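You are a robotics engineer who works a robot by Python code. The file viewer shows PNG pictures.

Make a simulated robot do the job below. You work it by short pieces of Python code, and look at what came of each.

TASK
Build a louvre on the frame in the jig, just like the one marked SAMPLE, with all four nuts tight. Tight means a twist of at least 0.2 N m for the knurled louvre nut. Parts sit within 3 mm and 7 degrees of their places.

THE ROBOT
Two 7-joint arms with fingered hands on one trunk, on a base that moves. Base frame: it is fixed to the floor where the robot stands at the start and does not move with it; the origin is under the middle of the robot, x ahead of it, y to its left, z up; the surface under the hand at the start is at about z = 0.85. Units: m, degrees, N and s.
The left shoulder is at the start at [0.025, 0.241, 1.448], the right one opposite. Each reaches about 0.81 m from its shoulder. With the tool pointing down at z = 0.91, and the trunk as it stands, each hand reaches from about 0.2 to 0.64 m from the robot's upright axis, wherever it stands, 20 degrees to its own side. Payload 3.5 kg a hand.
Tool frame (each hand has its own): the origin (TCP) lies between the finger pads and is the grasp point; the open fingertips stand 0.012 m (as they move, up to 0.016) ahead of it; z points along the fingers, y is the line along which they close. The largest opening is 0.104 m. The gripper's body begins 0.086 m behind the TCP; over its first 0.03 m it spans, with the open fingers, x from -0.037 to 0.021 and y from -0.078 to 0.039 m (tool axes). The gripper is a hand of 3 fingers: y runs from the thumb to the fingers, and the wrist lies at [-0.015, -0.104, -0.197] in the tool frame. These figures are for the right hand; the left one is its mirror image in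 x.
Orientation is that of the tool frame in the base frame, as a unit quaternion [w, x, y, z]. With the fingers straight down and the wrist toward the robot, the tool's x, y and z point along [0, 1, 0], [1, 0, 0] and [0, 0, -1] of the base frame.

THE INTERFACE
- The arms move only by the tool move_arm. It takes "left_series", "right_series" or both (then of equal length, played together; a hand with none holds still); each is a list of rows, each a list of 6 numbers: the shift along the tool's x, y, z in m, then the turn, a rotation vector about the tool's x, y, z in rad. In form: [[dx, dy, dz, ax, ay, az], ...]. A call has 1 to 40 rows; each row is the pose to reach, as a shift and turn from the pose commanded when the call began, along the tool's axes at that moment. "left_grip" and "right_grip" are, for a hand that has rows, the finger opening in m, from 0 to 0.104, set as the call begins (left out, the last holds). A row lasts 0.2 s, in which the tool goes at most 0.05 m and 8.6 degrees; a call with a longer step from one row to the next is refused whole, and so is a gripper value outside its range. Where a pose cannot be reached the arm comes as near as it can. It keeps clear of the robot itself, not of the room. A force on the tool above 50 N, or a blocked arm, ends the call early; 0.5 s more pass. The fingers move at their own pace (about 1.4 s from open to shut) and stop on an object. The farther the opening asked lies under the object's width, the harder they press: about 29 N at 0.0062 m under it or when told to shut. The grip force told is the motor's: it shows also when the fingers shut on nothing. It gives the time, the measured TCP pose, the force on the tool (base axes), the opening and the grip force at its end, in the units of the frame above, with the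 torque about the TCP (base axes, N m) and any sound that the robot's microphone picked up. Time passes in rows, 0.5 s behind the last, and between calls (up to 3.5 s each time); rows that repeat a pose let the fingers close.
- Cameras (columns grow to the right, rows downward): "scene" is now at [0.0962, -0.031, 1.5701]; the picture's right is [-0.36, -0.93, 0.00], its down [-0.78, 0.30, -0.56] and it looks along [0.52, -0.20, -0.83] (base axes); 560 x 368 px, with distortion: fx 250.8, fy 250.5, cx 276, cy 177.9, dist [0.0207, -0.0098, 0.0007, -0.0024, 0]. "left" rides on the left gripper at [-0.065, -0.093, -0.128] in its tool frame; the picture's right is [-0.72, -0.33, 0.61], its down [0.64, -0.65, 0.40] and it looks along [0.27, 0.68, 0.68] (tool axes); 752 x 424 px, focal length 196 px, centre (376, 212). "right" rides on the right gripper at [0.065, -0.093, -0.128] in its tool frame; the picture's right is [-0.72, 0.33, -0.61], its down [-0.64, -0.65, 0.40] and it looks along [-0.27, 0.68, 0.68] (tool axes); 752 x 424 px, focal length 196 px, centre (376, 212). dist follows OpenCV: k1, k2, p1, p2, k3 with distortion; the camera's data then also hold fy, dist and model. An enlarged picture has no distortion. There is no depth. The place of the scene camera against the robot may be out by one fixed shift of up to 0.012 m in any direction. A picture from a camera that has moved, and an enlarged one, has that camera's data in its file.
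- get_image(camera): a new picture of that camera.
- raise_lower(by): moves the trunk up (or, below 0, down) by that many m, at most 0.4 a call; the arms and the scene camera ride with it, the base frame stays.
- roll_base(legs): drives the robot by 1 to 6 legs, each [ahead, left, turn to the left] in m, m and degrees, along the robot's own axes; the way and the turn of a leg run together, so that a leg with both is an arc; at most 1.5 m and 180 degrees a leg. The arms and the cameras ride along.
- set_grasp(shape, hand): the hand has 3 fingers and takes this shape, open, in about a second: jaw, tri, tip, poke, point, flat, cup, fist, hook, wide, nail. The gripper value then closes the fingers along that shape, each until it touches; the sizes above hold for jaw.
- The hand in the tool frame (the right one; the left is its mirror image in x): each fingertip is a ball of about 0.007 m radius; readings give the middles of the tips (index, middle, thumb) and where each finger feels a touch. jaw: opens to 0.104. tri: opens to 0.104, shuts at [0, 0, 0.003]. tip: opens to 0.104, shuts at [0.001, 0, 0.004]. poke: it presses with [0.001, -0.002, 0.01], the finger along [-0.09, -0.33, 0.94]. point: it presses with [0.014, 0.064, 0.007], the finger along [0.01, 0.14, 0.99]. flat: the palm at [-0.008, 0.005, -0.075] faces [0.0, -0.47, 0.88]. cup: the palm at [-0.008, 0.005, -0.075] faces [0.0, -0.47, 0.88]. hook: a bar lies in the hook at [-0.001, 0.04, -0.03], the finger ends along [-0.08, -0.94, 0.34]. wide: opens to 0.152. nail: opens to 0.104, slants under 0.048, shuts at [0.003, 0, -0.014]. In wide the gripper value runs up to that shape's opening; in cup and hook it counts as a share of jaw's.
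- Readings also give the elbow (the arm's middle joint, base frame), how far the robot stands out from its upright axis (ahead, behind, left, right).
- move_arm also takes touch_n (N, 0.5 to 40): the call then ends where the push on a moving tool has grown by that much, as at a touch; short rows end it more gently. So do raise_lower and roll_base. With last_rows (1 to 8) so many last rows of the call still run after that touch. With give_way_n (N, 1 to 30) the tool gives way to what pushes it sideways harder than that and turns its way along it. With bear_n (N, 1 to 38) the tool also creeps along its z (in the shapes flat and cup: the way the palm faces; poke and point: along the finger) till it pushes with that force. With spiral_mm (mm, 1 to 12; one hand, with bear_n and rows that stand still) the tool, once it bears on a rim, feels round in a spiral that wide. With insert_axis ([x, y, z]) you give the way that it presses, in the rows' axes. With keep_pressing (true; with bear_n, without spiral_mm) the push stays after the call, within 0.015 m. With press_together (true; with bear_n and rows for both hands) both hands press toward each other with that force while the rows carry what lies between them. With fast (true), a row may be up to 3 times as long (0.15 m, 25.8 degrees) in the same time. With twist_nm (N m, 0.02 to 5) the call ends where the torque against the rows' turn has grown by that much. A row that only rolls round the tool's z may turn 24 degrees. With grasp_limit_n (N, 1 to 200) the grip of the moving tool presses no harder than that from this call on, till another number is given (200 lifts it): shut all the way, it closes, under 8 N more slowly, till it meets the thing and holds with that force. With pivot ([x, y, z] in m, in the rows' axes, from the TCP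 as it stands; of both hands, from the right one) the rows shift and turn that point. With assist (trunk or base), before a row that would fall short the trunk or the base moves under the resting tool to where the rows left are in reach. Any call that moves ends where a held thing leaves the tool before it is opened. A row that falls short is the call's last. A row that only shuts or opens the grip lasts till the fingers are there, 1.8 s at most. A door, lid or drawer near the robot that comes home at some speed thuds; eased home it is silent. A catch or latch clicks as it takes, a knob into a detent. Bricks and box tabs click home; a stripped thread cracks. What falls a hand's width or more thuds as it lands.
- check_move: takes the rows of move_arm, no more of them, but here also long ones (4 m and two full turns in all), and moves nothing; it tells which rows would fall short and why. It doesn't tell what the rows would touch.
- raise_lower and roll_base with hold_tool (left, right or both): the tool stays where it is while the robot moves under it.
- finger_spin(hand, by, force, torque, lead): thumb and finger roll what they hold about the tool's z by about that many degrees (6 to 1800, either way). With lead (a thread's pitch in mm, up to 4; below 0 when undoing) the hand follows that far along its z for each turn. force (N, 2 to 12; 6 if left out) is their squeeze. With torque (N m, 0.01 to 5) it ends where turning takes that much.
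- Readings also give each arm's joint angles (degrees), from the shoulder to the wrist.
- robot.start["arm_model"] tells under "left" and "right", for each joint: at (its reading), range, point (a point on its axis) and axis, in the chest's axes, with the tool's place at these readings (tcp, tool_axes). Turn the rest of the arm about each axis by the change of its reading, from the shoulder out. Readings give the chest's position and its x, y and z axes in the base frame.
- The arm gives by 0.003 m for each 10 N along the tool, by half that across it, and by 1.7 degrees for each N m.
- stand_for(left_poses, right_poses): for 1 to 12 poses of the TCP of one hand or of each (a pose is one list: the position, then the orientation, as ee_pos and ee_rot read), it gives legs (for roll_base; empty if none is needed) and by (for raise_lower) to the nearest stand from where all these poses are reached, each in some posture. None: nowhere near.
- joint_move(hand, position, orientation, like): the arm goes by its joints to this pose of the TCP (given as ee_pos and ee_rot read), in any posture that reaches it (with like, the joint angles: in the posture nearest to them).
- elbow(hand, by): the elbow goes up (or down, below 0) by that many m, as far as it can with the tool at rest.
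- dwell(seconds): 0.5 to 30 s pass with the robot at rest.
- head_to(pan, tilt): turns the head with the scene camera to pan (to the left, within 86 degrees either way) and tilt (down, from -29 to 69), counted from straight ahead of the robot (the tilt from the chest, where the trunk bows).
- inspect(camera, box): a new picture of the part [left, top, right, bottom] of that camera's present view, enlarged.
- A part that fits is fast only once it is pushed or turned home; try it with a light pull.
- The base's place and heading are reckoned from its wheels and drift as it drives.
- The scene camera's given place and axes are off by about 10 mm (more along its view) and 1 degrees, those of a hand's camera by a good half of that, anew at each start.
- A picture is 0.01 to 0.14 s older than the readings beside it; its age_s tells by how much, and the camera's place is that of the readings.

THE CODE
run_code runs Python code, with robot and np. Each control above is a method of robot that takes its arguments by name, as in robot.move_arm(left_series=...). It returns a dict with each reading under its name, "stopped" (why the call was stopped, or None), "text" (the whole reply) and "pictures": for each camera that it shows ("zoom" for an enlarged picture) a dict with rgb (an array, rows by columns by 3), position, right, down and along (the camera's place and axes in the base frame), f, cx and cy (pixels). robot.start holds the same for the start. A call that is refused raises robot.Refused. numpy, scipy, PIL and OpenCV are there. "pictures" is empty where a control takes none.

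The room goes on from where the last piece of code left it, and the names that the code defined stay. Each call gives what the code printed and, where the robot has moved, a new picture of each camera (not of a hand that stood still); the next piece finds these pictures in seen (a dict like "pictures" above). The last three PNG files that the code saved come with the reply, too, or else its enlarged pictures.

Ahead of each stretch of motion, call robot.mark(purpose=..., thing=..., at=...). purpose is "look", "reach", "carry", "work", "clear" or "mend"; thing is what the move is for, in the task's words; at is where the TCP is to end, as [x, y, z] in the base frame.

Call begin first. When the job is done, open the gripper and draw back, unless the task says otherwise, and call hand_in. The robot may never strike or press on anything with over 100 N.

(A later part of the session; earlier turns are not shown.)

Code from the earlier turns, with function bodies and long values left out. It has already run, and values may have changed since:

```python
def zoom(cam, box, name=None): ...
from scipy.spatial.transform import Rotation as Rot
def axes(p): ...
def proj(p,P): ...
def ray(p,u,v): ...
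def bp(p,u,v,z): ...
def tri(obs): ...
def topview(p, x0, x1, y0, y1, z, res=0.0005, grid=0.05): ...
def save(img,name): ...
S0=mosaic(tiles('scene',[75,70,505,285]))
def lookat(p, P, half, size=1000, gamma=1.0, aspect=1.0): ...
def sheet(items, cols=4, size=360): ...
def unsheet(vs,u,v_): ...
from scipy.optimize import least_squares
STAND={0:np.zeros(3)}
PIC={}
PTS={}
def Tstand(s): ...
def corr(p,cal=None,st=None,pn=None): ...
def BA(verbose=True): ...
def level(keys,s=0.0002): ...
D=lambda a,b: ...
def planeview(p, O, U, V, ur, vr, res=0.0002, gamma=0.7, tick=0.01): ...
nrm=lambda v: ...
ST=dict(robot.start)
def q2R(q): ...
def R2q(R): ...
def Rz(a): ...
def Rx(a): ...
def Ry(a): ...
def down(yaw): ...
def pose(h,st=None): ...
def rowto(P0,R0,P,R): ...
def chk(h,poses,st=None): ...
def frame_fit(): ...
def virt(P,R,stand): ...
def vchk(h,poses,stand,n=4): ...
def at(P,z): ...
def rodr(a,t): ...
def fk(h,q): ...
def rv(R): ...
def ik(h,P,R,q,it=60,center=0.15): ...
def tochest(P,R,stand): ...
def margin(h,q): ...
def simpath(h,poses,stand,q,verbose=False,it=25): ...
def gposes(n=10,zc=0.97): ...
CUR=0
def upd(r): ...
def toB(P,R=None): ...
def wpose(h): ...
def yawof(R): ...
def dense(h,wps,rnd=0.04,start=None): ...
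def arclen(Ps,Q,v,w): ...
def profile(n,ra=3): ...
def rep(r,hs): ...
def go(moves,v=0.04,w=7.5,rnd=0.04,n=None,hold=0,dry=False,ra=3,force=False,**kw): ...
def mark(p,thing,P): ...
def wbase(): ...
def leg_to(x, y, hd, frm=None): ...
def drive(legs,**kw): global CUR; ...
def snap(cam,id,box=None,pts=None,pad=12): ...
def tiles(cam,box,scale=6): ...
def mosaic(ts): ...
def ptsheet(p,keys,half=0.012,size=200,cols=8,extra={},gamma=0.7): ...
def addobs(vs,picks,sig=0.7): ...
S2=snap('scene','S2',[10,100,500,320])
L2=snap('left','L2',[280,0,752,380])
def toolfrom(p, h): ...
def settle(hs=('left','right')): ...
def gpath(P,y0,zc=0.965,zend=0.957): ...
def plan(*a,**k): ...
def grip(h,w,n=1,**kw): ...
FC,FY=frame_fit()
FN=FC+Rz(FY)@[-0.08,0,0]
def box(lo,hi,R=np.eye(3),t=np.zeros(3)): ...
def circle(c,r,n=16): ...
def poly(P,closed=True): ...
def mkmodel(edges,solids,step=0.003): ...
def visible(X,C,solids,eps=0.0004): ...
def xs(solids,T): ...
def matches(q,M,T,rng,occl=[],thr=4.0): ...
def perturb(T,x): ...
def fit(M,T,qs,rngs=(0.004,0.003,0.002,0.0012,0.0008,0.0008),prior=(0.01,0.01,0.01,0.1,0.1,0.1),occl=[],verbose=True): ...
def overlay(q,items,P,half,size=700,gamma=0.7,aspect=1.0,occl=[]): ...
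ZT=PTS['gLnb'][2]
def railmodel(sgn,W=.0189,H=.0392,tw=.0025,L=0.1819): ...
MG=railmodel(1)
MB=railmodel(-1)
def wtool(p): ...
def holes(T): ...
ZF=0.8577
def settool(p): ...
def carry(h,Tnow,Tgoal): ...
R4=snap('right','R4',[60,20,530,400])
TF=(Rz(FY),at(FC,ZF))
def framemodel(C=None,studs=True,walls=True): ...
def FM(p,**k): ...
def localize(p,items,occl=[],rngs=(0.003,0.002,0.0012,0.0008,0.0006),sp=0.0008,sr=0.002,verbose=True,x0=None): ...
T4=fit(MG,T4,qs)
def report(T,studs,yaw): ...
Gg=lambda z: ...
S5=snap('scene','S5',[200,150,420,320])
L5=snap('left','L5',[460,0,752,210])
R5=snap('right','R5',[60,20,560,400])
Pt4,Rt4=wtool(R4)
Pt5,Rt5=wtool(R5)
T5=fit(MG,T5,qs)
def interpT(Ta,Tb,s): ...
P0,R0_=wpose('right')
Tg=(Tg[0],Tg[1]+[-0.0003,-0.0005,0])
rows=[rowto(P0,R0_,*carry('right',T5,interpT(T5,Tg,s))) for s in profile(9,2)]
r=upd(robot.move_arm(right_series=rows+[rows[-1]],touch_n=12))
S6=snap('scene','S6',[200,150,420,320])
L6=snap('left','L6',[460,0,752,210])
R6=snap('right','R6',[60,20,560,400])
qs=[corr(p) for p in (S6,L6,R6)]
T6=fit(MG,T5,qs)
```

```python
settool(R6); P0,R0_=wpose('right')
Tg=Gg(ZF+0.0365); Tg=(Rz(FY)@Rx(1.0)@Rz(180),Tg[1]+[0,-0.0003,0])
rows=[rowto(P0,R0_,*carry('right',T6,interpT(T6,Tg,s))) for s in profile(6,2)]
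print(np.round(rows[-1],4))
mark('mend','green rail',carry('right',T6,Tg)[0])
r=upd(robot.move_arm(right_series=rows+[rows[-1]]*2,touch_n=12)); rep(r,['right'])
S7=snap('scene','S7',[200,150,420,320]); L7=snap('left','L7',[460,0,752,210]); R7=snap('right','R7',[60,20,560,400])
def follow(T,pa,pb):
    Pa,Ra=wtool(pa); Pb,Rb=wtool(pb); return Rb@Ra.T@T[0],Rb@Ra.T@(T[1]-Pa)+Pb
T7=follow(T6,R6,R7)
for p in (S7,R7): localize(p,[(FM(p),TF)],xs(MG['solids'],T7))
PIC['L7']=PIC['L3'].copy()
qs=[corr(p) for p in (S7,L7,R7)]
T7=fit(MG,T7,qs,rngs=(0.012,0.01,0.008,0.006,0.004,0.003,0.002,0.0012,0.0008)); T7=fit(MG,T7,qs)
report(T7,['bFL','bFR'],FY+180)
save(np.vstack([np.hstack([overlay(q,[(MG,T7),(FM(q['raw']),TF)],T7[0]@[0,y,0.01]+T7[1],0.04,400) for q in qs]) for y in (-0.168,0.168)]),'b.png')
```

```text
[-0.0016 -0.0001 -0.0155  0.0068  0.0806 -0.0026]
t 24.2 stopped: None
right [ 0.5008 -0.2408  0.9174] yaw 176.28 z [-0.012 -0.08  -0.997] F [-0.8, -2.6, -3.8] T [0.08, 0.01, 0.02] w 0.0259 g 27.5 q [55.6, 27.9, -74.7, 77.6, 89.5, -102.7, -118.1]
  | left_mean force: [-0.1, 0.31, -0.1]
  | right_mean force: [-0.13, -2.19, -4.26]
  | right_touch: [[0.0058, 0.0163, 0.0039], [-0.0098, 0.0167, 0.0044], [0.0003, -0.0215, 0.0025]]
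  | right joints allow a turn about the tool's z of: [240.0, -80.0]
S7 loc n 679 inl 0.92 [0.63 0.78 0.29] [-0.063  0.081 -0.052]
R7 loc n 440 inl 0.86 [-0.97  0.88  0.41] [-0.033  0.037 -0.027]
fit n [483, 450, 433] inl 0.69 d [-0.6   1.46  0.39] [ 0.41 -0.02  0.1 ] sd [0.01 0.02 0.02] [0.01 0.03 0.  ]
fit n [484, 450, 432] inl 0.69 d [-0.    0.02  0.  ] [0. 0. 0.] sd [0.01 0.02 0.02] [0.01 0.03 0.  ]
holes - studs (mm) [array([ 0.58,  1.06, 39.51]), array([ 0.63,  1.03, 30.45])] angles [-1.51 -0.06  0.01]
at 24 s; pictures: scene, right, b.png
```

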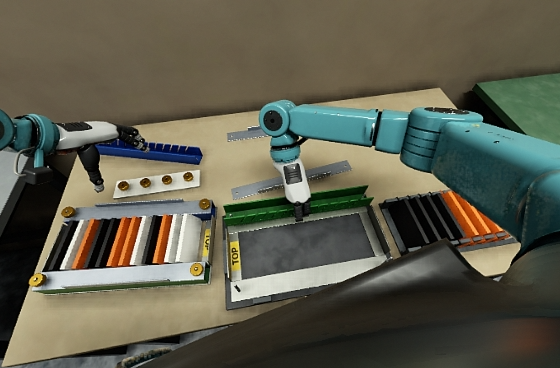

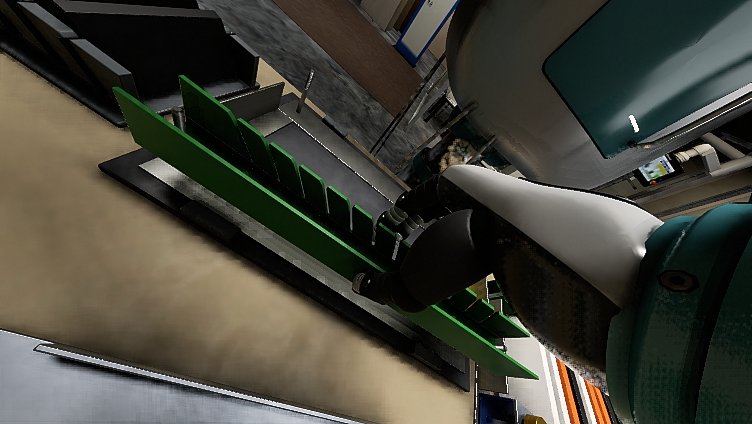

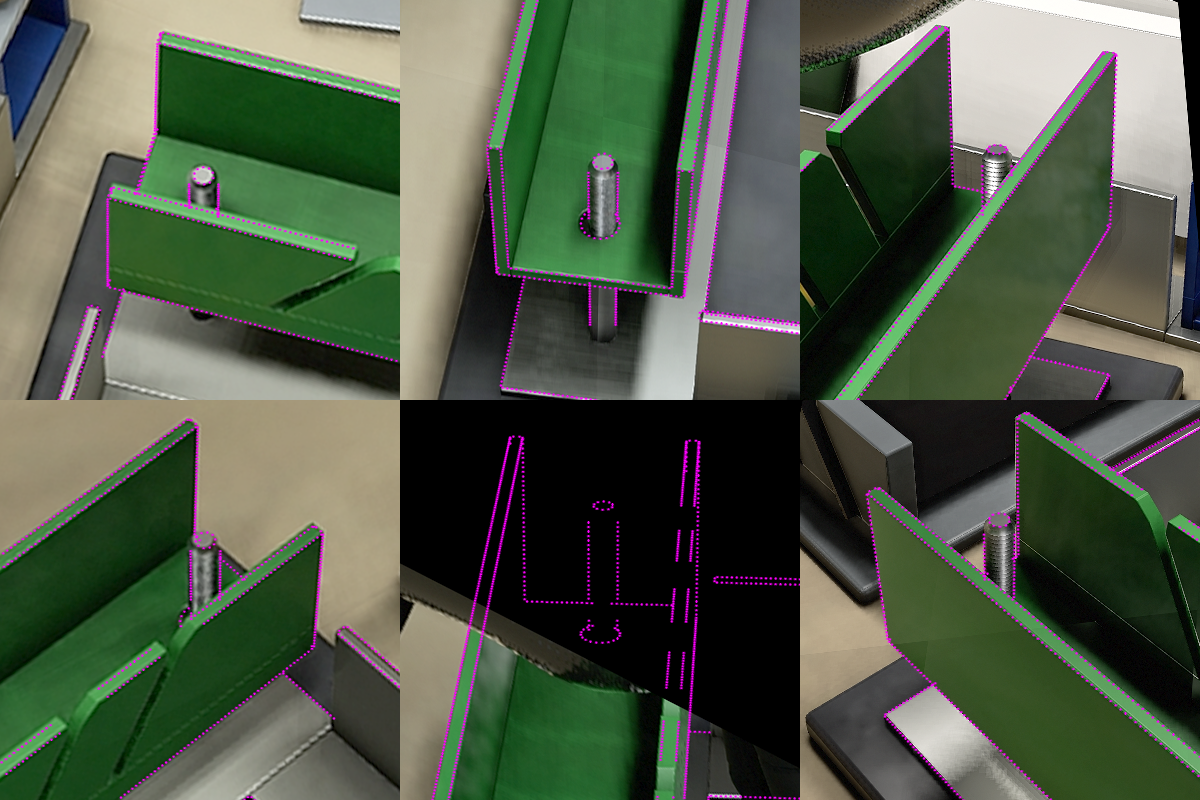

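```python
settool(R7); P0,R0_=wpose('right')
sh=np.array([-0.0005,-0.0016,0]); Ta=(T7[0],T7[1]+sh)
Tg=Gg(ZF-0.001); Tg=(Tg[0],at(T7[1]+sh,ZF-0.001))
rows=[rowto(P0,R0_,*carry('right',T7,Ta))]*2+[rowto(P0,R0_,*carry('right',T7,interpT(Ta,Tg,s))) for s in profile(11,2)]
mark('carry','green rail',carry('right',T7,Tg)[0])
r=upd(robot.move_arm(right_series=rows+[rows[-1]],touch_n=8)); rep(r,['right'])
```

```text
t 26.5 stopped: stopped in row 9 (right hand): the force on the tool changed by as much as was asked; the commanded pose now lies on the row's line, as far along as the tool got
right [ 0.5005 -0.2407  0.9029] yaw 176.04 z [-0.013 -0.1   -0.995] F [0.1, 3.0, -3.3] T [-0.03, 0.01, -0.08] w 0.0259 g 28.7 q [54.8, 26.5, -75.5, 74.8, 87.8, -101.9, -118.9]
  | right_touch: [[0.0079, 0.0163, 0.0036], [-0.0117, 0.016, 0.0042], [0.0009, -0.022, 0.0037]]
  | right joints allow a turn about the tool's z of: [240.0, -80.0]
  | stopped in row 9 (right hand): the force on the tool changed by as much as was asked; the commanded pose now lies on the row's line, as far along as the tool got
at 27 s; pictures: scene, right
```

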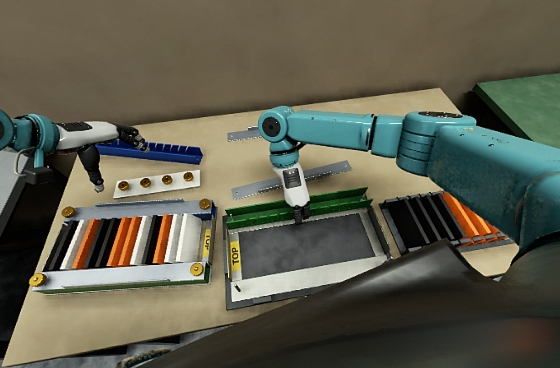

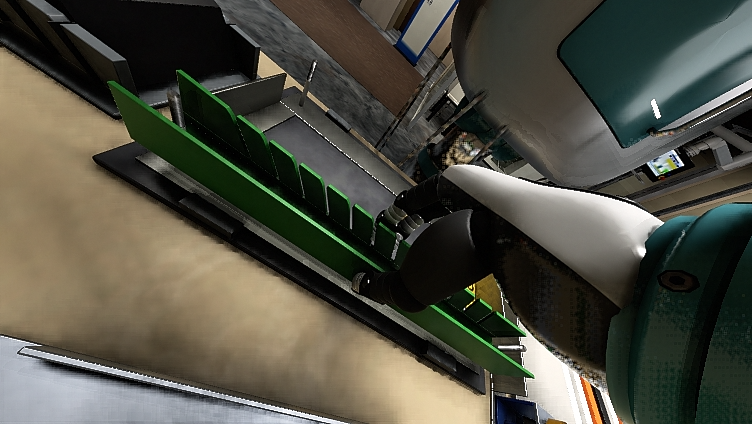

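```python
S8=snap('scene','S8',[200,150,420,320]); L8=snap('left','L8',[460,0,752,210]); R8=snap('right','R8',[60,20,560,400])
T8=follow(T7,R7,R8)
for p in (S8,R8): localize(p,[(FM(p),TF)],xs(MG['solids'],T8))
PIC['L8']=PIC['L3'].copy()
qs=[corr(p) for p in (S8,L8,R8)]
T8=fit(MG,T8,qs,rngs=(0.008,0.006,0.004,0.003,0.002,0.0012,0.0008)); T8=fit(MG,T8,qs)
report(T8,['bFL','bFR'],FY+180); print(wtool(R7)[0],wtool(R8)[0])
save(np.vstack([np.hstack([overlay(q,[(MG,T8),(FM(q['raw']),TF)],T8[0]@[0,y,0.01]+T8[1],0.04,400) for q in qs]) for y in (-0.168,0.168)]),'b.png')
```

```text
S8 loc n 700 inl 0.93 [-0.77 -0.61 -0.01] [ 0.056 -0.048 -0.051]
R8 loc n 503 inl 0.85 [-0.6   0.76 -0.54] [-0.066  0.004  0.001]
fit n [488, 447, 436] inl 0.74 d [-0.75 -0.62 -0.71] [-1.08  0.12  0.18] sd [0.02 0.02 0.02] [0.01 0.03 0.  ]
fit n [488, 446, 436] inl 0.74 d [-0.01  0.01 -0.02] [-0.01  0.01 -0.  ] sd [0.01 0.02 0.02] [0.01 0.03 0.  ]
holes - studs (mm) [array([ 0.26, -0.7 , 18.31]), array([ 0.34, -0.83, 21.97])] angles [0.66 0.04 0.02]
[ 0.4993 -0.241   0.9177] [ 0.4991 -0.2412  0.903 ]
at 27 s; pictures: b.png
```

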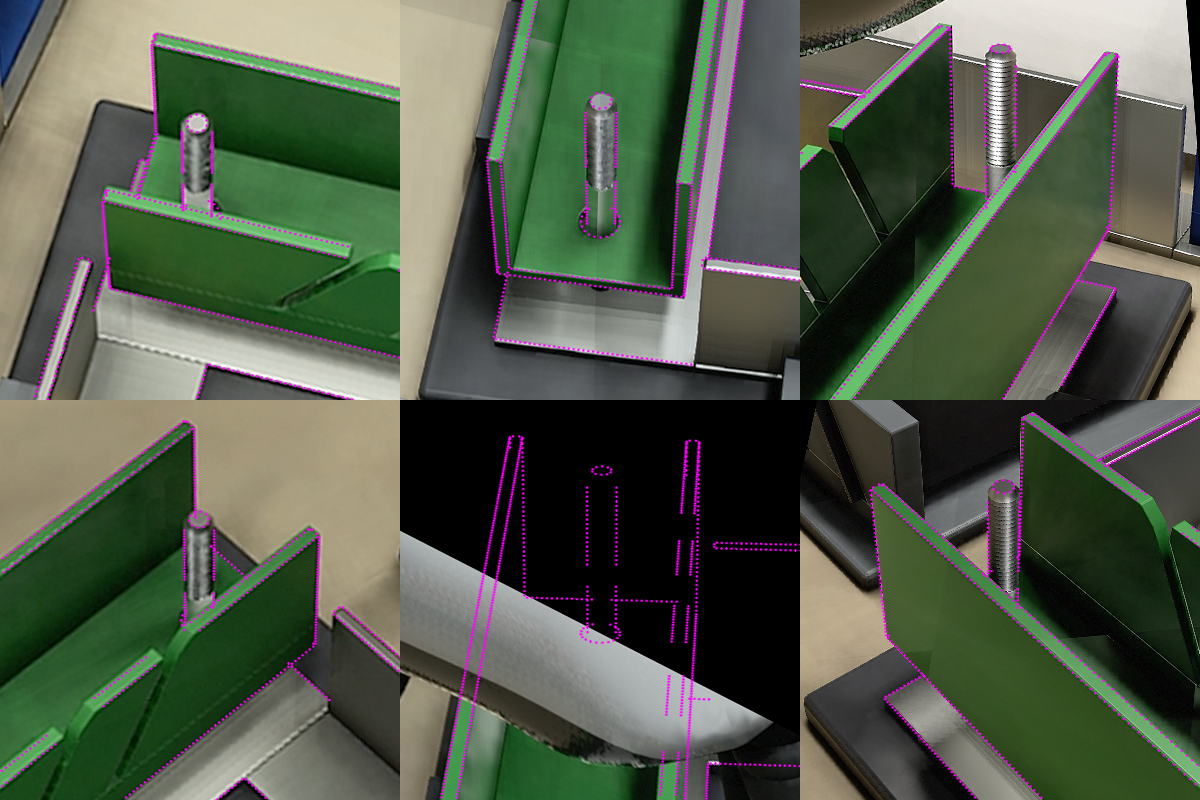

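```python
settool(R8); P0,R0_=wpose('right')
sh=np.array([-0.0002,0.0011,0]); Ta=(T8[0],T8[1]+sh)
Tg=Gg(ZF-0.001); Tg=(Tg[0],at(T8[1]+sh,ZF-0.0012))
rows=[rowto(P0,R0_,*carry('right',T8,Ta))]+[rowto(P0,R0_,*carry('right',T8,interpT(Ta,Tg,s))) for s in profile(9,2)]
r=upd(robot.move_arm(right_series=rows+[rows[-1]],touch_n=12)); rep(r,['right'])
```

```text
t 28.9 stopped: None
right [ 0.5013 -0.24    0.8832] yaw 175.95 z [-0.01  -0.092 -0.996] F [-0.4, 0.6, 0.5] T [0.02, 0.04, -0.03] w 0.0259 g 28.0 q [53.5, 25.1, -76.0, 71.2, 86.4, -100.0, -121.6]
  | right_touch: [[0.0079, 0.0158, 0.0033], [-0.0117, 0.0156, 0.0045], [0.0011, -0.021, 0.0029]]
  | right joints allow a turn about the tool's z of: [240.0, -80.0]
at 29 s; pictures: scene, right
```

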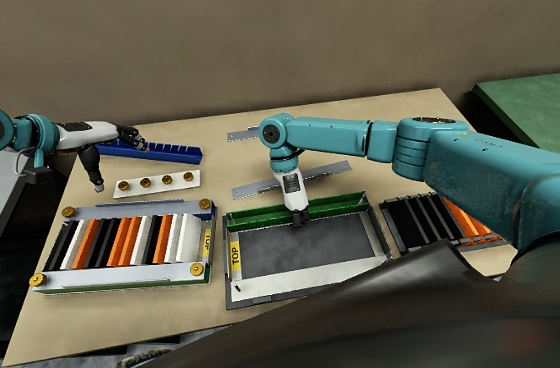

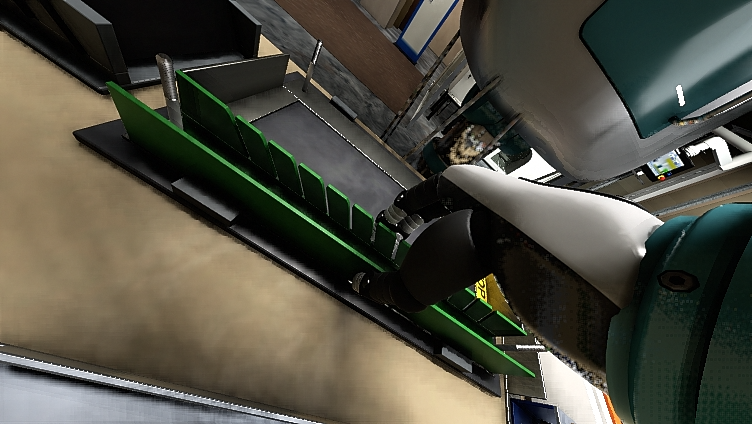

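```python
settle(['right']); P,R=wpose('right')
bx,by,bh=wbase(); park=np.array([bx,by,0])+Rz(bh)@[0.453,-0.16,1.07]
mark('clear','green rail',park)
r=grip('right',0.07)
r=go({'right':[(P+[0,0.004,0.06],R),(at(P+(park-P)*0.3,1.0),down(150)),(park,down(bh+52))]},v=0.035)
```

```text
t 30.8 stopped: None
right [ 0.5012 -0.2402  0.8834] yaw 176.03 z [-0.01  -0.092 -0.996] F [-0.6, 0.3, -0.5] T [0.0, -0.01, -0.04] w 0.0692 g 0.0 q [53.5, 25.1, -76.0, 71.3, 86.4, -100.0, -121.6]
  | left_mean force: [0.07, 0.24, -0.19]
  | right_mean force: [-0.17, 0.11, -0.4]
  | right joints allow a turn about the tool's z of: [240.0, -80.0]
[[0.0059, 0.0426, 0.0038], [-0.0109, 0.042, 0.004], [0.0001, -0.0435, 0.0026]]
t 35.3 stopped: None
right [ 0.5943 -0.2019  1.0682] yaw 60.14 z [-0.     0.006 -1.   ] F [0.7, -0.1, -0.6] T [0.01, -0.02, 0.0] w 0.0695 g 0.1 q [55.8, 49.9, -57.2, 112.6, 68.6, -63.8, 2.0]
  | right joints allow a turn about the tool's z of: [150.0, -170.0]
at 35 s; pictures: scene, right
```

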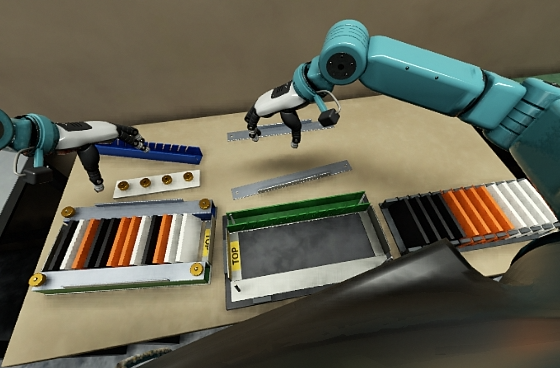

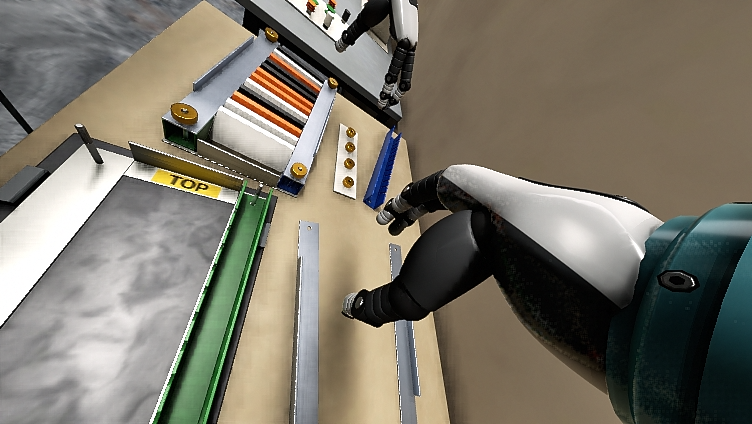

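```python
S9=snap('scene','S9',[10,110,560,320]); L9=snap('left','L9',[280,100,752,380]); R9=snap('right','R9',[40,20,420,424])
TG=Gg(ZF)
for p in (S9,R9): localize(p,[(FM(p),TF)],xs(MG['solids'],TG))
PIC['L9']=PIC['L3'].copy()
TG=fit(MG,TG,[corr(p) for p in (S9,R9,L9)]); report(TG,['bFL','bFR'],FY+180)
sb=corr(S0); bL=bp(sb,191,427,ZT+0.039); bR=PTS['bRft']; v=nrm(bL-bR); BY=np.degrees(np.arctan2(-v[0],v[1])); BC=at((bL+bR)/2-0.019*Rz(BY)[:,0],ZT)
TB=fit(MB,(Rz(BY),BC),[corr(p) for p in (S0,S2,L2,S9,L9,R9)]); BY=np.degrees(np.arctan2(TB[0][1,0],TB[0][0,0])); BC=TB[1]; print(BC,BY)
save(np.hstack([overlay(corr(p),[(MB,TB)],BC,0.2,750,aspect=0.6) for p in (S9,L9)]),'a.png')
for stand in [(0.135,-0.06,-12,1.26),(0.135,-0.07,-15,1.28),(0.13,-0.08,-18,1.28)]:
    print(stand); simpath('left',[(at(BC,0.96),down(BY)),(at(BC,0.872),down(BY))],stand,ST['left_joint angles'],True)
for stand in [(0.02,-0.36,-10,1.34),(0.04,-0.33,-4,1.34)]:
    print(stand); simpath('left',[(at(FN,0.96),down(FY)),(at(FN,0.882),down(FY))],stand,ST['left_joint angles'],True)
```

```text
S9 loc n 758 inl 0.92 [-0.08  0.13  0.42] [ 0.004  0.025 -0.111]
R9 loc n 408 inl 0.80 [-0.98 -3.02 -1.21] [ 0.289 -0.13   0.22 ]
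fit n [511, 356, 326] inl 0.76 d [-0.41  0.3   0.97] [-0.02  0.41  0.13] sd [0.03 0.02 0.05] [0.02 0.04 0.01]
holes - studs (mm) [array([-0.73,  0.38,  0.91]), array([0.02, 0.19, 1.01])] angles [ 0.05 -0.4   0.13]
fit n [575, 535, 453, 539, 451, 621] inl 0.69 d [ 0.85 -0.5  -0.78] [-0.1  -0.02 -0.05] sd [0.03 0.01 0.03] [0.02 0.04 0.01]
[0.8242 0.1726 0.8467] -20.85119039211929
(0.135, -0.06, -12, 1.26)
[0.824 0.173 0.96 ] [ 53.  33. -27.  58.  47. -65.  -7.] err 0.0000 mg 50 j6 elbow [ 0.24  0.39 -0.14] wrist [ 0.52  0.4  -0.1 ]
[0.824 0.173 0.872] [ 50.  28. -29.  44.  48. -51. -15.] err 0.0000 mg 42 j4 elbow [ 0.24  0.37 -0.16] wrist [ 0.52  0.4  -0.19]
(0.135, -0.07, -15, 1.28)
[0.824 0.173 0.96 ] [ 47.  37. -24.  61.  48. -63.  -7.] err 0.0000 mg 52 j6 elbow [ 0.22  0.41 -0.15] wrist [ 0.5   0.44 -0.12]
[0.824 0.173 0.872] [ 45.  32. -26.  46.  50. -50. -16.] err 0.0000 mg 44 j4 elbow [ 0.22  0.39 -0.17] wrist [ 0.5   0.44 -0.21]
(0.13, -0.08, -18, 1.28)
[0.824 0.173 0.96 ] [ 43.  42. -21.  63.  50. -63.  -8.] err 0.0000 mg 52 j6 elbow [ 0.2   0.43 -0.15] wrist [ 0.47  0.48 -0.12]
[0.824 0.173 0.872] [ 41.  36. -22.  48.  51. -50. -16.] err 0.0000 mg 46 j4 elbow [ 0.2   0.41 -0.17] wrist [ 0.47  0.48 -0.21]
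(0.02, -0.36, -10, 1.34)
[ 0.343 -0.231  0.96 ] [ -8.  32. -35. 140.  -8. -90.  51.] err 0.0000 mg 4 j4 elbow [ 0.01  0.39 -0.26] wrist [ 0.18  0.19 -0.18]
[ 0.343 -0.231  0.882] [-11.  33. -38. 126. -13. -75.  57.] err 0.0000 mg 18 j4 elbow [-0.01  0.39 -0.26] wrist [ 0.18  0.19 -0.26]
(0.04, -0.33, -4, 1.34)
[ 0.343 -0.231  0.96 ] [ -3.  23. -43. 137. -13. -93.  46.] err 0.0000 mg 7 j4 elbow [ 0.03  0.34 -0.29] wrist [ 0.19  0.13 -0.18]
[ 0.343 -0.231  0.882] [ -7.  25. -45. 123. -17. -77.  53.] err 0.0000 mg 21 j4 elbow [ 0.01  0.35 -0.28] wrist [ 0.19  0.13 -0.26]
at 35 s; pictures: a.png
```

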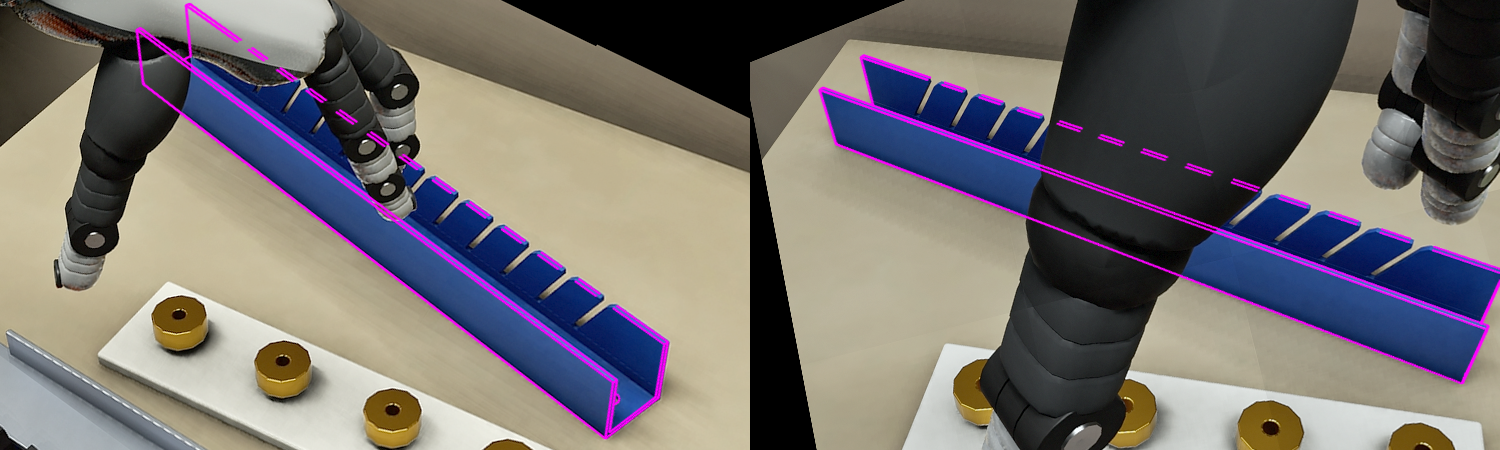

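```python
g=at(BC+Rz(BY)@[0.001,0.001,0],0.873)
mark('reach','blue rail',g)
r=drive([leg_to(0.133,-0.075,-15)])
r=upd(robot.raise_lower(by=-0.05)); print(ST['chest position'])
settle(); print(wpose('left')[0],wpose('right')[0])
r=go({'left':[(g+[-0.03,-0.02,0.10],down(BY)),(g+[0,0,0.06],down(BY)),(g,down(BY))]},v=0.035,left_grip=0.068,hold=1)
```

```text
t 37.2 stopped: None
left [ 0.6725 -0.0524  1.0493] yaw -64.44 z [-0.003 -0.003 -1.   ] F [-0.5, 0.2, 0.2] T [0.03, -0.03, 0.04] w 0.1036 g 0.2 q [42.1, 28.8, -29.7, 95.9, 55.9, -80.4, -15.8]
right [ 0.5319 -0.3432  1.0696] yaw 37.59 z [ 0.003  0.005 -1.   ] F [-0.4, 0.2, -0.6] T [0.05, 0.0, 0.0] w 0.0695 g 0.0 q [55.7, 49.9, -57.2, 112.6, 68.7, -63.8, 1.8]
base [  0.1361  -0.0777 -14.5408] chest [0.1511, -0.0823, 1.3386]
[0.1596, -0.0843, 1.2898]
[ 0.6727 -0.0519  0.9999] [ 0.5336 -0.3432  1.0191]
t 41.4 stopped: None
left [0.8261 0.172  0.8713] yaw -21.03 z [-0.002 -0.001 -1.   ] F [0.8, 0.4, 0.3] T [-0.03, -0.02, 0.04] w 0.0694 g 0.0 q [43.7, 34.1, -22.4, 52.5, 49.1, -51.1, -15.0]
  | left joints allow a turn about the tool's z of: [20.0, -90.0]
at 41 s; pictures: scene, right, left
```

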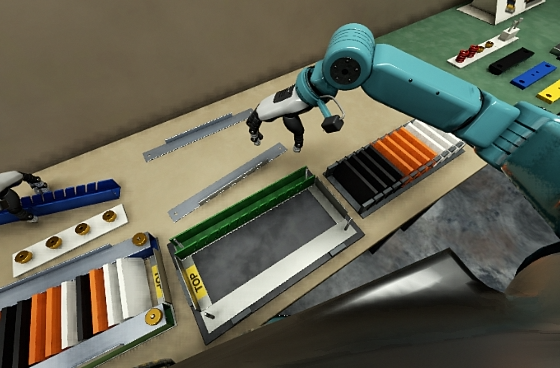

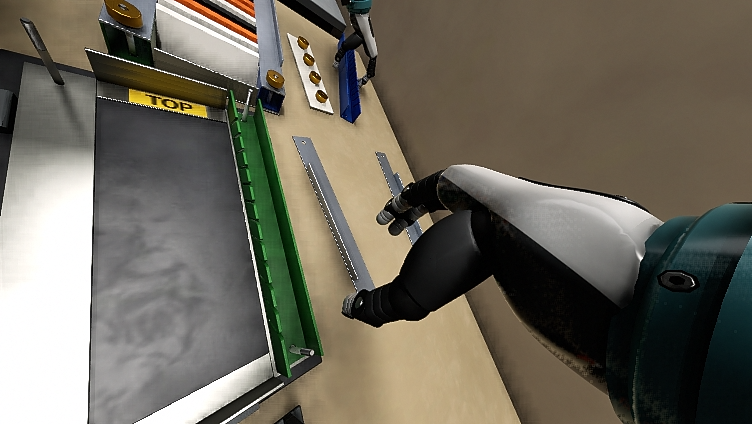

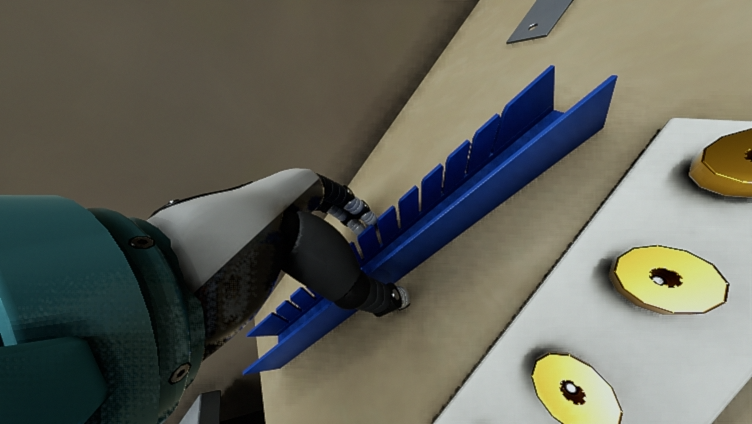

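```python
def restand(ps,itemsf,occl=[],rngs=(0.008,0.006,0.004,0.003,0.002,0.0012,0.0008,0.0006),sp=0.0008,sr=0.0018):
    s0=STAND[CUR].copy(); x=np.zeros(3+6*len(ps)); pr=np.r_[0.01,0.01,0.02,np.tile(np.r_[[sp]*3,[sr]*3],len(ps))]
    its=[itemsf(p) for p in ps]
    for rng in rngs:
        Ms=[]
        for k,p in enumerate(ps):
            q=corr(p,st=s0+x[:3],pn=x[3+6*k:9+6*k]); ms=[]; items=its[k]
            for i,(M,T) in enumerate(items):
                oc=occl+sum([xs(M2['solids'],T2) for j,(M2,T2) in enumerate(items) if j!=i],[])
                ix,m,n,ppm=matches(q,M,T,rng,oc); ms.append((M['X'][ix]@T[0].T+T[1],m,n,ppm))
            Ms.append([np.concatenate([a[j] for a in ms]) for j in range(4)])
        def f(x):
            r=[x/pr]
            for k,p in enumerate(ps):
                X,m,n,ppm=Ms[k]; r.append(((proj(corr(p,st=s0+x[:3],pn=x[3+6*k:9+6*k]),X)-m)*n).sum(1)/np.maximum(ppm*rng*0.25,0.6)/2)
            return np.concatenate(r)
        def loss(z):
            rho=np.empty((3,len(z))); c=0.5; t=1+z/c; rho[0]=c*np.log(t); rho[1]=1/t; rho[2]=-1/(c*t*t)
            n=len(x); rho[0,:n]=z[:n]; rho[1,:n]=1; rho[2,:n]=0; return rho
        x=least_squares(f,x,x_scale=0.001,loss=loss).x
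    STAND[CUR]=s0+x[:3]; r=f(x)[len(x):]*2; o=0
    print('stand',CUR,(STAND[CUR][:2]*1000).round(2),np.degrees(STAND[CUR][2]).round(3))
    for k,p in enumerate(ps):
        PIC[p['id']]=x[3+6*k:9+6*k]; n=len(Ms[k][0]); print(' ',p['id'],n,'inl %.2f'%(np.abs(r[o:o+n])<1.5).mean(),(PIC[p['id']][:3]*1000).round(2),np.degrees(PIC[p['id']][3:]).round(3)); o+=n
S10=snap('scene','S10',[0,110,480,368]); L10=snap('left','L10',[230,0,752,424]); R10=snap('right','R10',[0,0,420,424])
restand([S10,R10],lambda p:[(FM(p),TF)],xs(MG['solids'],TG))
TG=fit(MG,Gg(ZF),[corr(p) for p in (S10,R10)]); report(TG,['bFL','bFR'],FY+180)
TB2=fit(MB,TB,[corr(p) for p in (S10,R10)])
TBl=fit(MB,TB,[corr(L10)],rngs=(0.006,0.004,0.003,0.002,0.0012,0.0008),prior=(0.005,0.005,0.005,0.01,0.01,0.01))
Pt,Rt=wtool(L10); print('rail in tool',Rt.T@(TBl[1]-Pt),yawof(Rt),np.degrees(np.arctan2(TBl[0][1,0],TBl[0][0,0])))
save(np.hstack([overlay(corr(p),[(FM(p),TF),(MG,TG)],FC,0.22,800,aspect=0.8) for p in (S10,R10)]),'a.png')
```

```text
stand 2 [-0.61 -0.51] -0.092
  S10 765 inl 0.98 [ 0.27 -1.03  0.18] [ 0.052 -0.082 -0.042]
  R10 615 inl 0.91 [-0.26  1.03  0.23] [0.085 0.098 0.002]
fit n [501, 519] inl 0.77 d [-0.1   0.13  0.72] [-0.02  0.37  0.25] sd [0.02 0.02 0.04] [0.02 0.03 0.01]
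holes - studs (mm) [array([-0.78,  0.23,  0.68]), array([ 0.69, -0.  ,  0.74])] angles [ 0.04 -0.37  0.25]
fit n [399, 533] inl 0.74 d [-1.03 -0.36  0.92] [0.08 0.28 0.03] sd [0.04 0.03 0.06] [0.02 0.06 0.01]
fit n [432] inl 0.76 d [ 0.06 -0.88 -0.1 ] [ 0.    0.33 -0.11] sd [0.04 0.14 0.07] [0.05 0.04 0.03]
rail in tool [ 0.0024 -0.0029  0.0262] -21.334546079717533 -20.960895541308698
at 41 s; pictures: a.png
```

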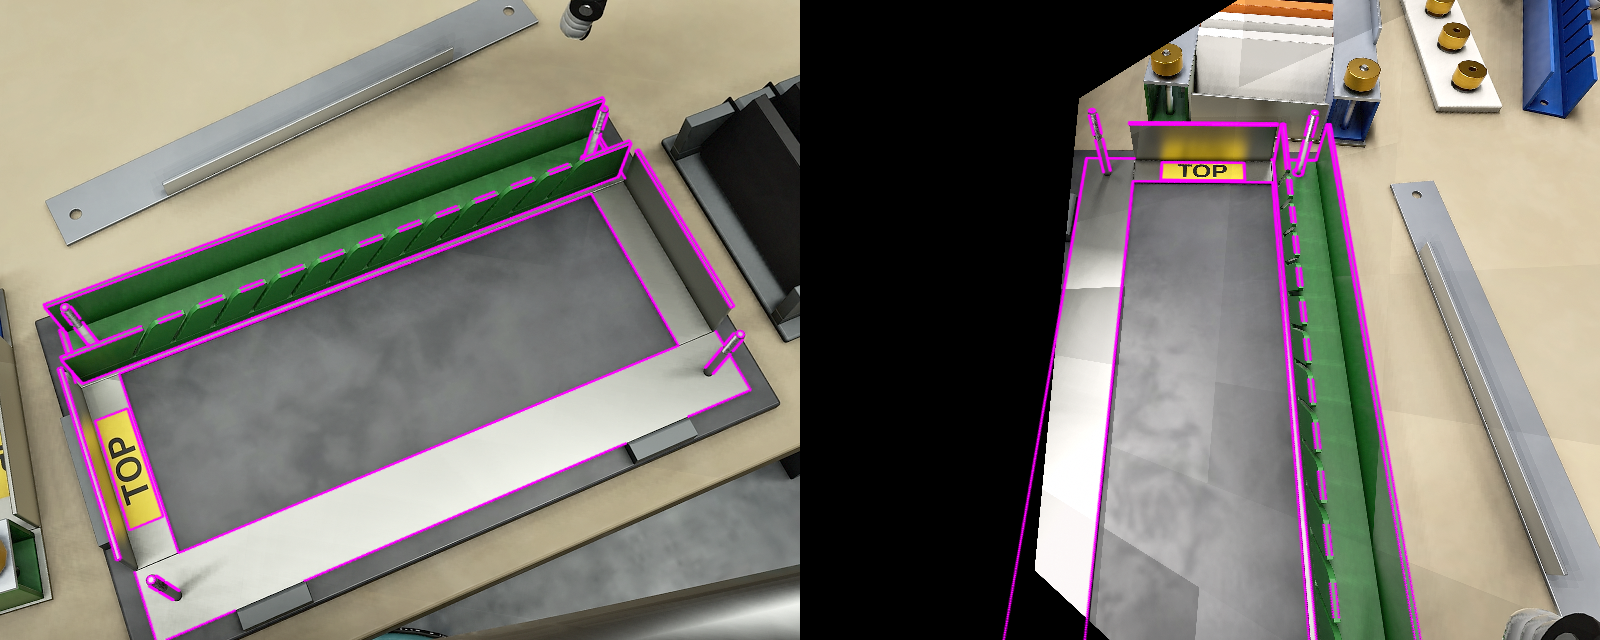

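```python
r=upd(robot.move_arm(left_series=[[0.003,-0.0008,0,0,0,0]]*6,left_grip=0.02)); rep(r,['left']); print(ST['left_fingertips'])
assert ST['left_grip_force']>20
mark('carry','blue rail',at(FN,0.884))
r=upd(robot.raise_lower(by=0.06)); rep(r,['left']); print(ST['chest position'])
```

```text
t 43.0 stopped: None
left [0.8279 0.172  0.8712] yaw -21.38 z [-0.004 -0.001 -1.   ] F [0.3, -0.2, 1.0] T [0.0, 0.0, -0.04] w 0.0265 g 29.3 q [43.6, 34.4, -22.2, 52.3, 49.5, -51.0, -15.6]
  | left_mean force: [0.26, -0.44, 0.12]
  | left_touch: [[-0.0051, 0.0168, 0.0041], [0.0106, 0.0174, 0.0033], [0.0, -0.0209, 0.0031]]
  | right_mean force: [0.13, -0.01, -0.14]
  | left joints allow a turn about the tool's z of: [20.0, -90.0]
[[-0.0054, 0.0214, 0.0038], [0.0121, 0.0207, 0.0038], [0.0004, -0.0258, 0.0029]]
t 44.3 stopped: None
left [0.828  0.171  0.9309] yaw -21.28 z [-0.003  0.001 -1.   ] F [0.2, -0.3, -3.4] T [-0.02, -0.01, 0.03] w 0.0254 g 27.1 q [44.0, 29.6, -14.6, 46.8, 44.4, -52.4, -21.1]
  | left_touch: [[-0.0063, 0.0164, 0.0036], [0.0108, 0.0165, 0.0033], [-0.0005, -0.021, 0.0027]]
[0.1518, -0.083, 1.349]
at 44 s; pictures: scene, right, left
```

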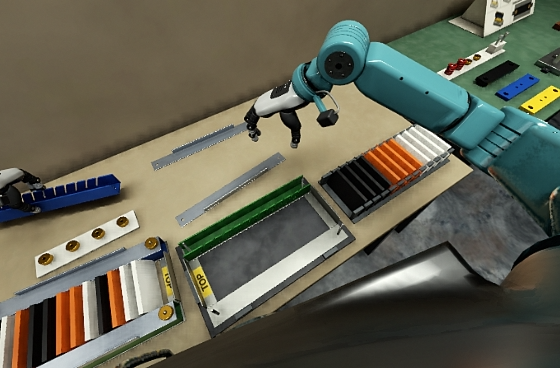

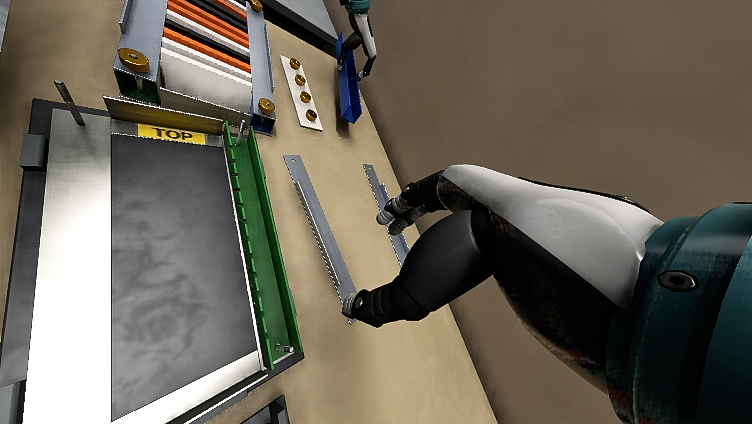

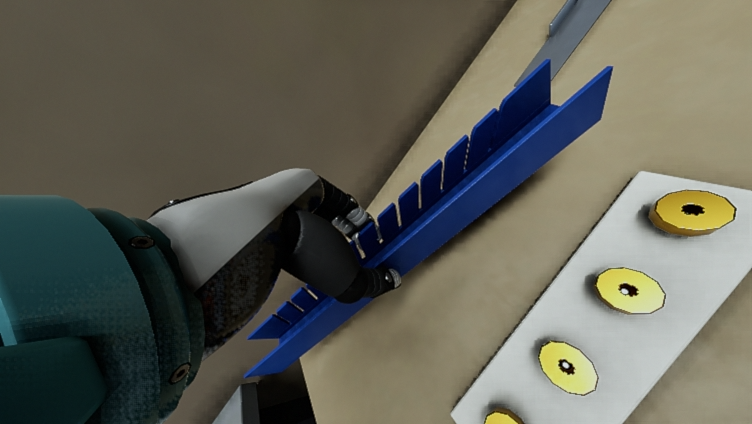

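```python
settle(); P,R=wpose('left'); bx,by,bh=wbase()
Bst=(0.0,-0.29,-3.0)
rel=Rz(-Bst[2])@(at(FN+[0.002,0,0],0)-[Bst[0],Bst[1],0]); tgt=at(np.array([bx,by,0])+Rz(bh)@rel,0.972); ty=bh+FY-Bst[2]
print(tgt,ty)
r=go({'left':[(P+[-0.03,-0.01,0.045],R),(tgt,down(ty))]},v=0.03)
if r: 
    print(ST['left_elbow']); r=drive([leg_to(*Bst)])
```

```text
[ 0.4859 -0.0921  0.972 ] -15.391654102359382
t 48.4 stopped: None
left [ 0.4863 -0.092   0.9716] yaw -15.53 z [ 0.007  0.    -1.   ] F [0.9, 0.3, -2.6] T [-0.06, -0.03, 0.02] w 0.0255 g 25.2 q [6.1, 12.9, -44.6, 127.9, -14.8, -94.5, 42.3]
  | left_touch: [[-0.0054, 0.0169, 0.004], [0.0108, 0.0163, 0.0035], [0.0006, -0.0206, 0.0028]]
  | left joints allow a turn about the tool's z of: [270.0, -30.0]
[0.2836, 0.1802, 1.0487]
t 50.7 stopped: None
left [ 0.3443 -0.2326  0.9706] yaw -3.49 z [ 0.003 -0.    -1.   ] F [0.3, 0.9, -3.4] T [-0.03, -0.03, -0.05] w 0.0257 g 26.8 q [5.9, 12.8, -44.5, 127.8, -15.0, -94.7, 42.5]
right [ 0.4408 -0.4712  1.0777] yaw 48.94 z [ 0.002  0.006 -1.   ] F [-1.4, 0.6, -0.6] T [-0.02, -0.03, 0.0] w 0.0695 g 0.1 q [45.8, 44.1, -43.5, 112.2, 64.7, -72.4, -2.4]
  | left_touch: [[-0.005, 0.0164, 0.0041], [0.0115, 0.0155, 0.0046], [0.0001, -0.0215, 0.0026]]
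base [-0.0033 -0.2918 -3.3922] chest [0.016, -0.2897, 1.3489]
at 51 s; pictures: scene, right, left
```

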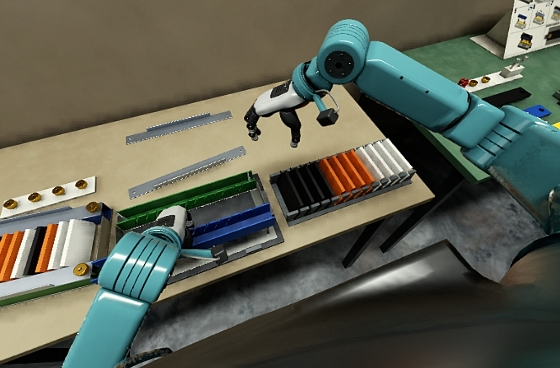

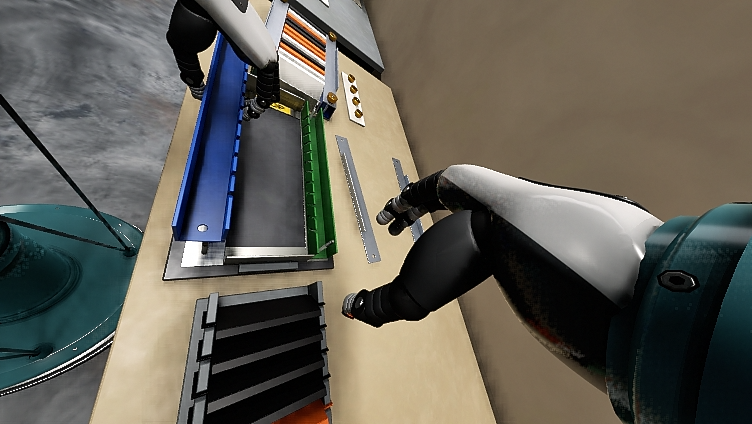

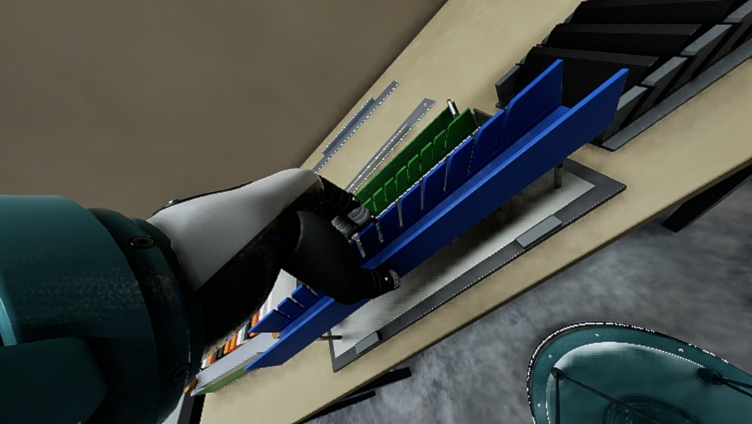

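```python
S11=snap('scene','S11',[70,125,430,290]); L11=snap('left','L11',[230,0,752,400]); R11=snap('right','R11',[150,0,400,424])
T11=follow(TBl,L10,L11)
T11=fit(MB,T11,[corr(L11)],rngs=(0.012,0.01,0.008,0.006,0.004,0.003,0.002,0.0012))
restand([S11,R11,L11],lambda p:[(FM(p),TF),(MG,TG)],xs(MB['solids'],T11))
qs=[corr(p) for p in (S11,L11,R11)]
T11=fit(MB,T11,qs,rngs=(0.008,0.006,0.004,0.003,0.002,0.0012,0.0008)); T11=fit(MB,T11,qs)
report(T11,['sNL','sNR'],FY)
save(np.vstack([np.hstack([overlay(q,[(MB,T11),(FM(q['raw']),TF)],T11[0]@[0,y,-0.02]+T11[1],0.06,450) for q in qs]) for y in (0.168,-0.168)]),'b.png')
```

```text
fit n [434] inl 0.92 d [-0.15 -3.56  0.74] [-0.09  0.25 -0.67] sd [0.05 0.2  0.08] [0.06 0.07 0.04]
stand 3 [-2.32  1.23] 0.143
  S11 934 inl 0.90 [ 0.06 -0.38  0.3 ] [-0.041 -0.12  -0.045]
  R11 1079 inl 0.89 [-0.07 -0.94  0.98] [0.03  0.045 0.012]
  L11 535 inl 0.79 [-0.    1.32 -0.84] [ 0.046 -0.064  0.045]
fit n [431, 434, 469] inl 0.73 d [-0.53  5.28 -0.66] [-0.13 -0.07  0.2 ] sd [0.02 0.02 0.02] [0.01 0.03 0.  ]
fit n [430, 433, 471] inl 0.73 d [ 0.    0.   -0.01] [-0.  0. -0.] sd [0.02 0.02 0.02] [0.01 0.03 0.  ]
holes - studs (mm) [array([-2.18,  0.75, 25.24]), array([-3.01,  0.86, 27.61])] angles [-0.38 -0.05 -0.15]
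at 51 s; pictures: b.png
```

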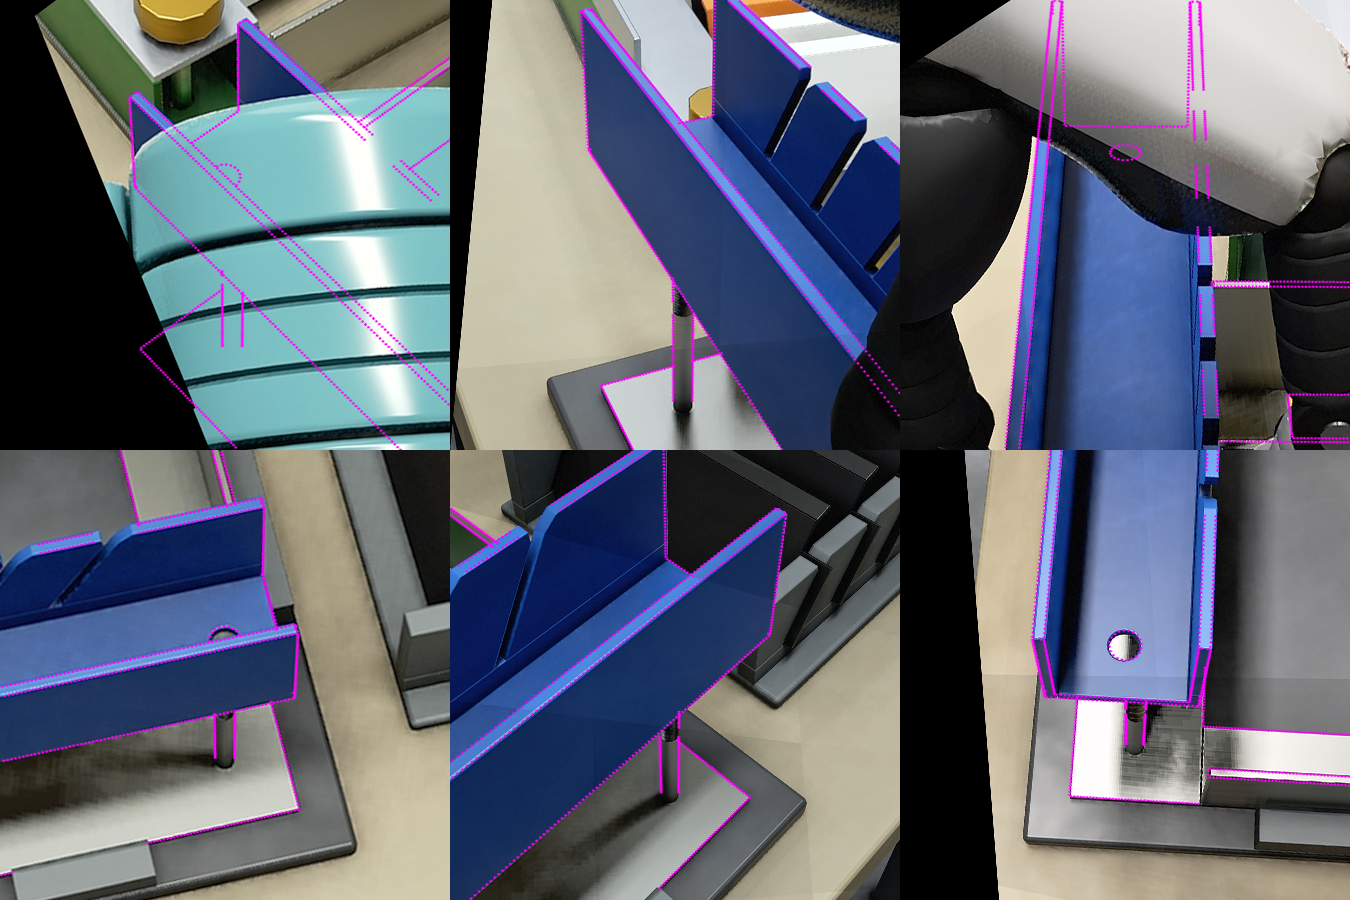

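```python
Gb=lambda z:(Rz(FY),at((PTS['sNL']+PTS['sNR'])/2,z))
settool(L11); P0,R0_=wpose('left')
rows=[rowto(P0,R0_,*carry('left',T11,interpT(T11,Gb(0.9215),s))) for s in profile(5,2)]
r=upd(robot.move_arm(left_series=rows+[rows[-1]],touch_n=5)); rep(r,['left'])
NS=[11]
def measure(M,Tprev,prev,boxes,statics,rngs=(0.004,0.003,0.002,0.0012,0.0008,0.0008)):
    NS[0]+=1; ps={c:snap(c,c[0].upper()+str(NS[0]),b) for c,b in boxes.items()}; h=prev['cam']
    T=follow(Tprev,prev,ps[h])
    for c,p in ps.items(): localize(p,statics(p),xs(M['solids'],T),rngs=(0.004,0.003,0.002,0.0012,0.0008,0.0006))
    qs=[corr(p) for p in ps.values()]
    T=fit(M,T,qs,rngs=rngs); return T,ps
stat=lambda p:[(FM(p),TF),(MG,TG)]
bx_={'scene':[70,160,300,290],'left':[230,40,660,400],'right':[150,60,350,290]}
T12,ps=measure(MB,T11,L11,bx_,stat); report(T12,['sNL','sNR'],FY)
def show2(M,T,ps,stat,dz=-0.01,half=0.04,size=400,ys=(0.168,-0.168)):
    save(np.vstack([np.hstack([overlay(corr(p),[(M,T)]+stat(p),T[0]@[0,y,dz]+T[1],half,size) for p in ps.values()]) for y in ys]),'b.png')
show2(MB,T12,ps,stat)
```

```text
t 52.2 stopped: None
left [ 0.3464 -0.2304  0.9473] yaw -3.26 z [ 0.006  0.008 -1.   ] F [-0.5, -0.2, -3.4] T [0.01, -0.01, -0.03] w 0.0257 g 26.3 q [4.7, 13.3, -45.0, 123.8, -16.2, -89.9, 44.0]
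  | left_touch: [[-0.0071, 0.0158, 0.0042], [0.0108, 0.0155, 0.0033], [-0.0003, -0.0214, 0.0027]]
  | left joints allow a turn about the tool's z of: [260.0, -30.0]
S12 loc n 967 inl 0.90 [ 0.15  0.13 -0.02] [-0.026 -0.127 -0.051]
L12 loc n 589 inl 0.77 [-1.47  1.15  1.1 ] [-0.218  0.091  0.036]
R12 loc n 1071 inl 0.87 [ 0.31 -0.12  0.31] [ 0.042 -0.001 -0.012]
fit n [465, 435, 390] inl 0.70 d [-1.75 -0.1   0.55] [-0.43 -0.03  0.2 ] sd [0.02 0.02 0.02] [0.01 0.03 0.  ]
holes - studs (mm) [array([-0.4 , -0.45,  2.36]), array([ 0.14, -0.43,  4.32])] angles [-0.31 -0.2   0.08]
at 52 s; pictures: scene, left, b.png
```

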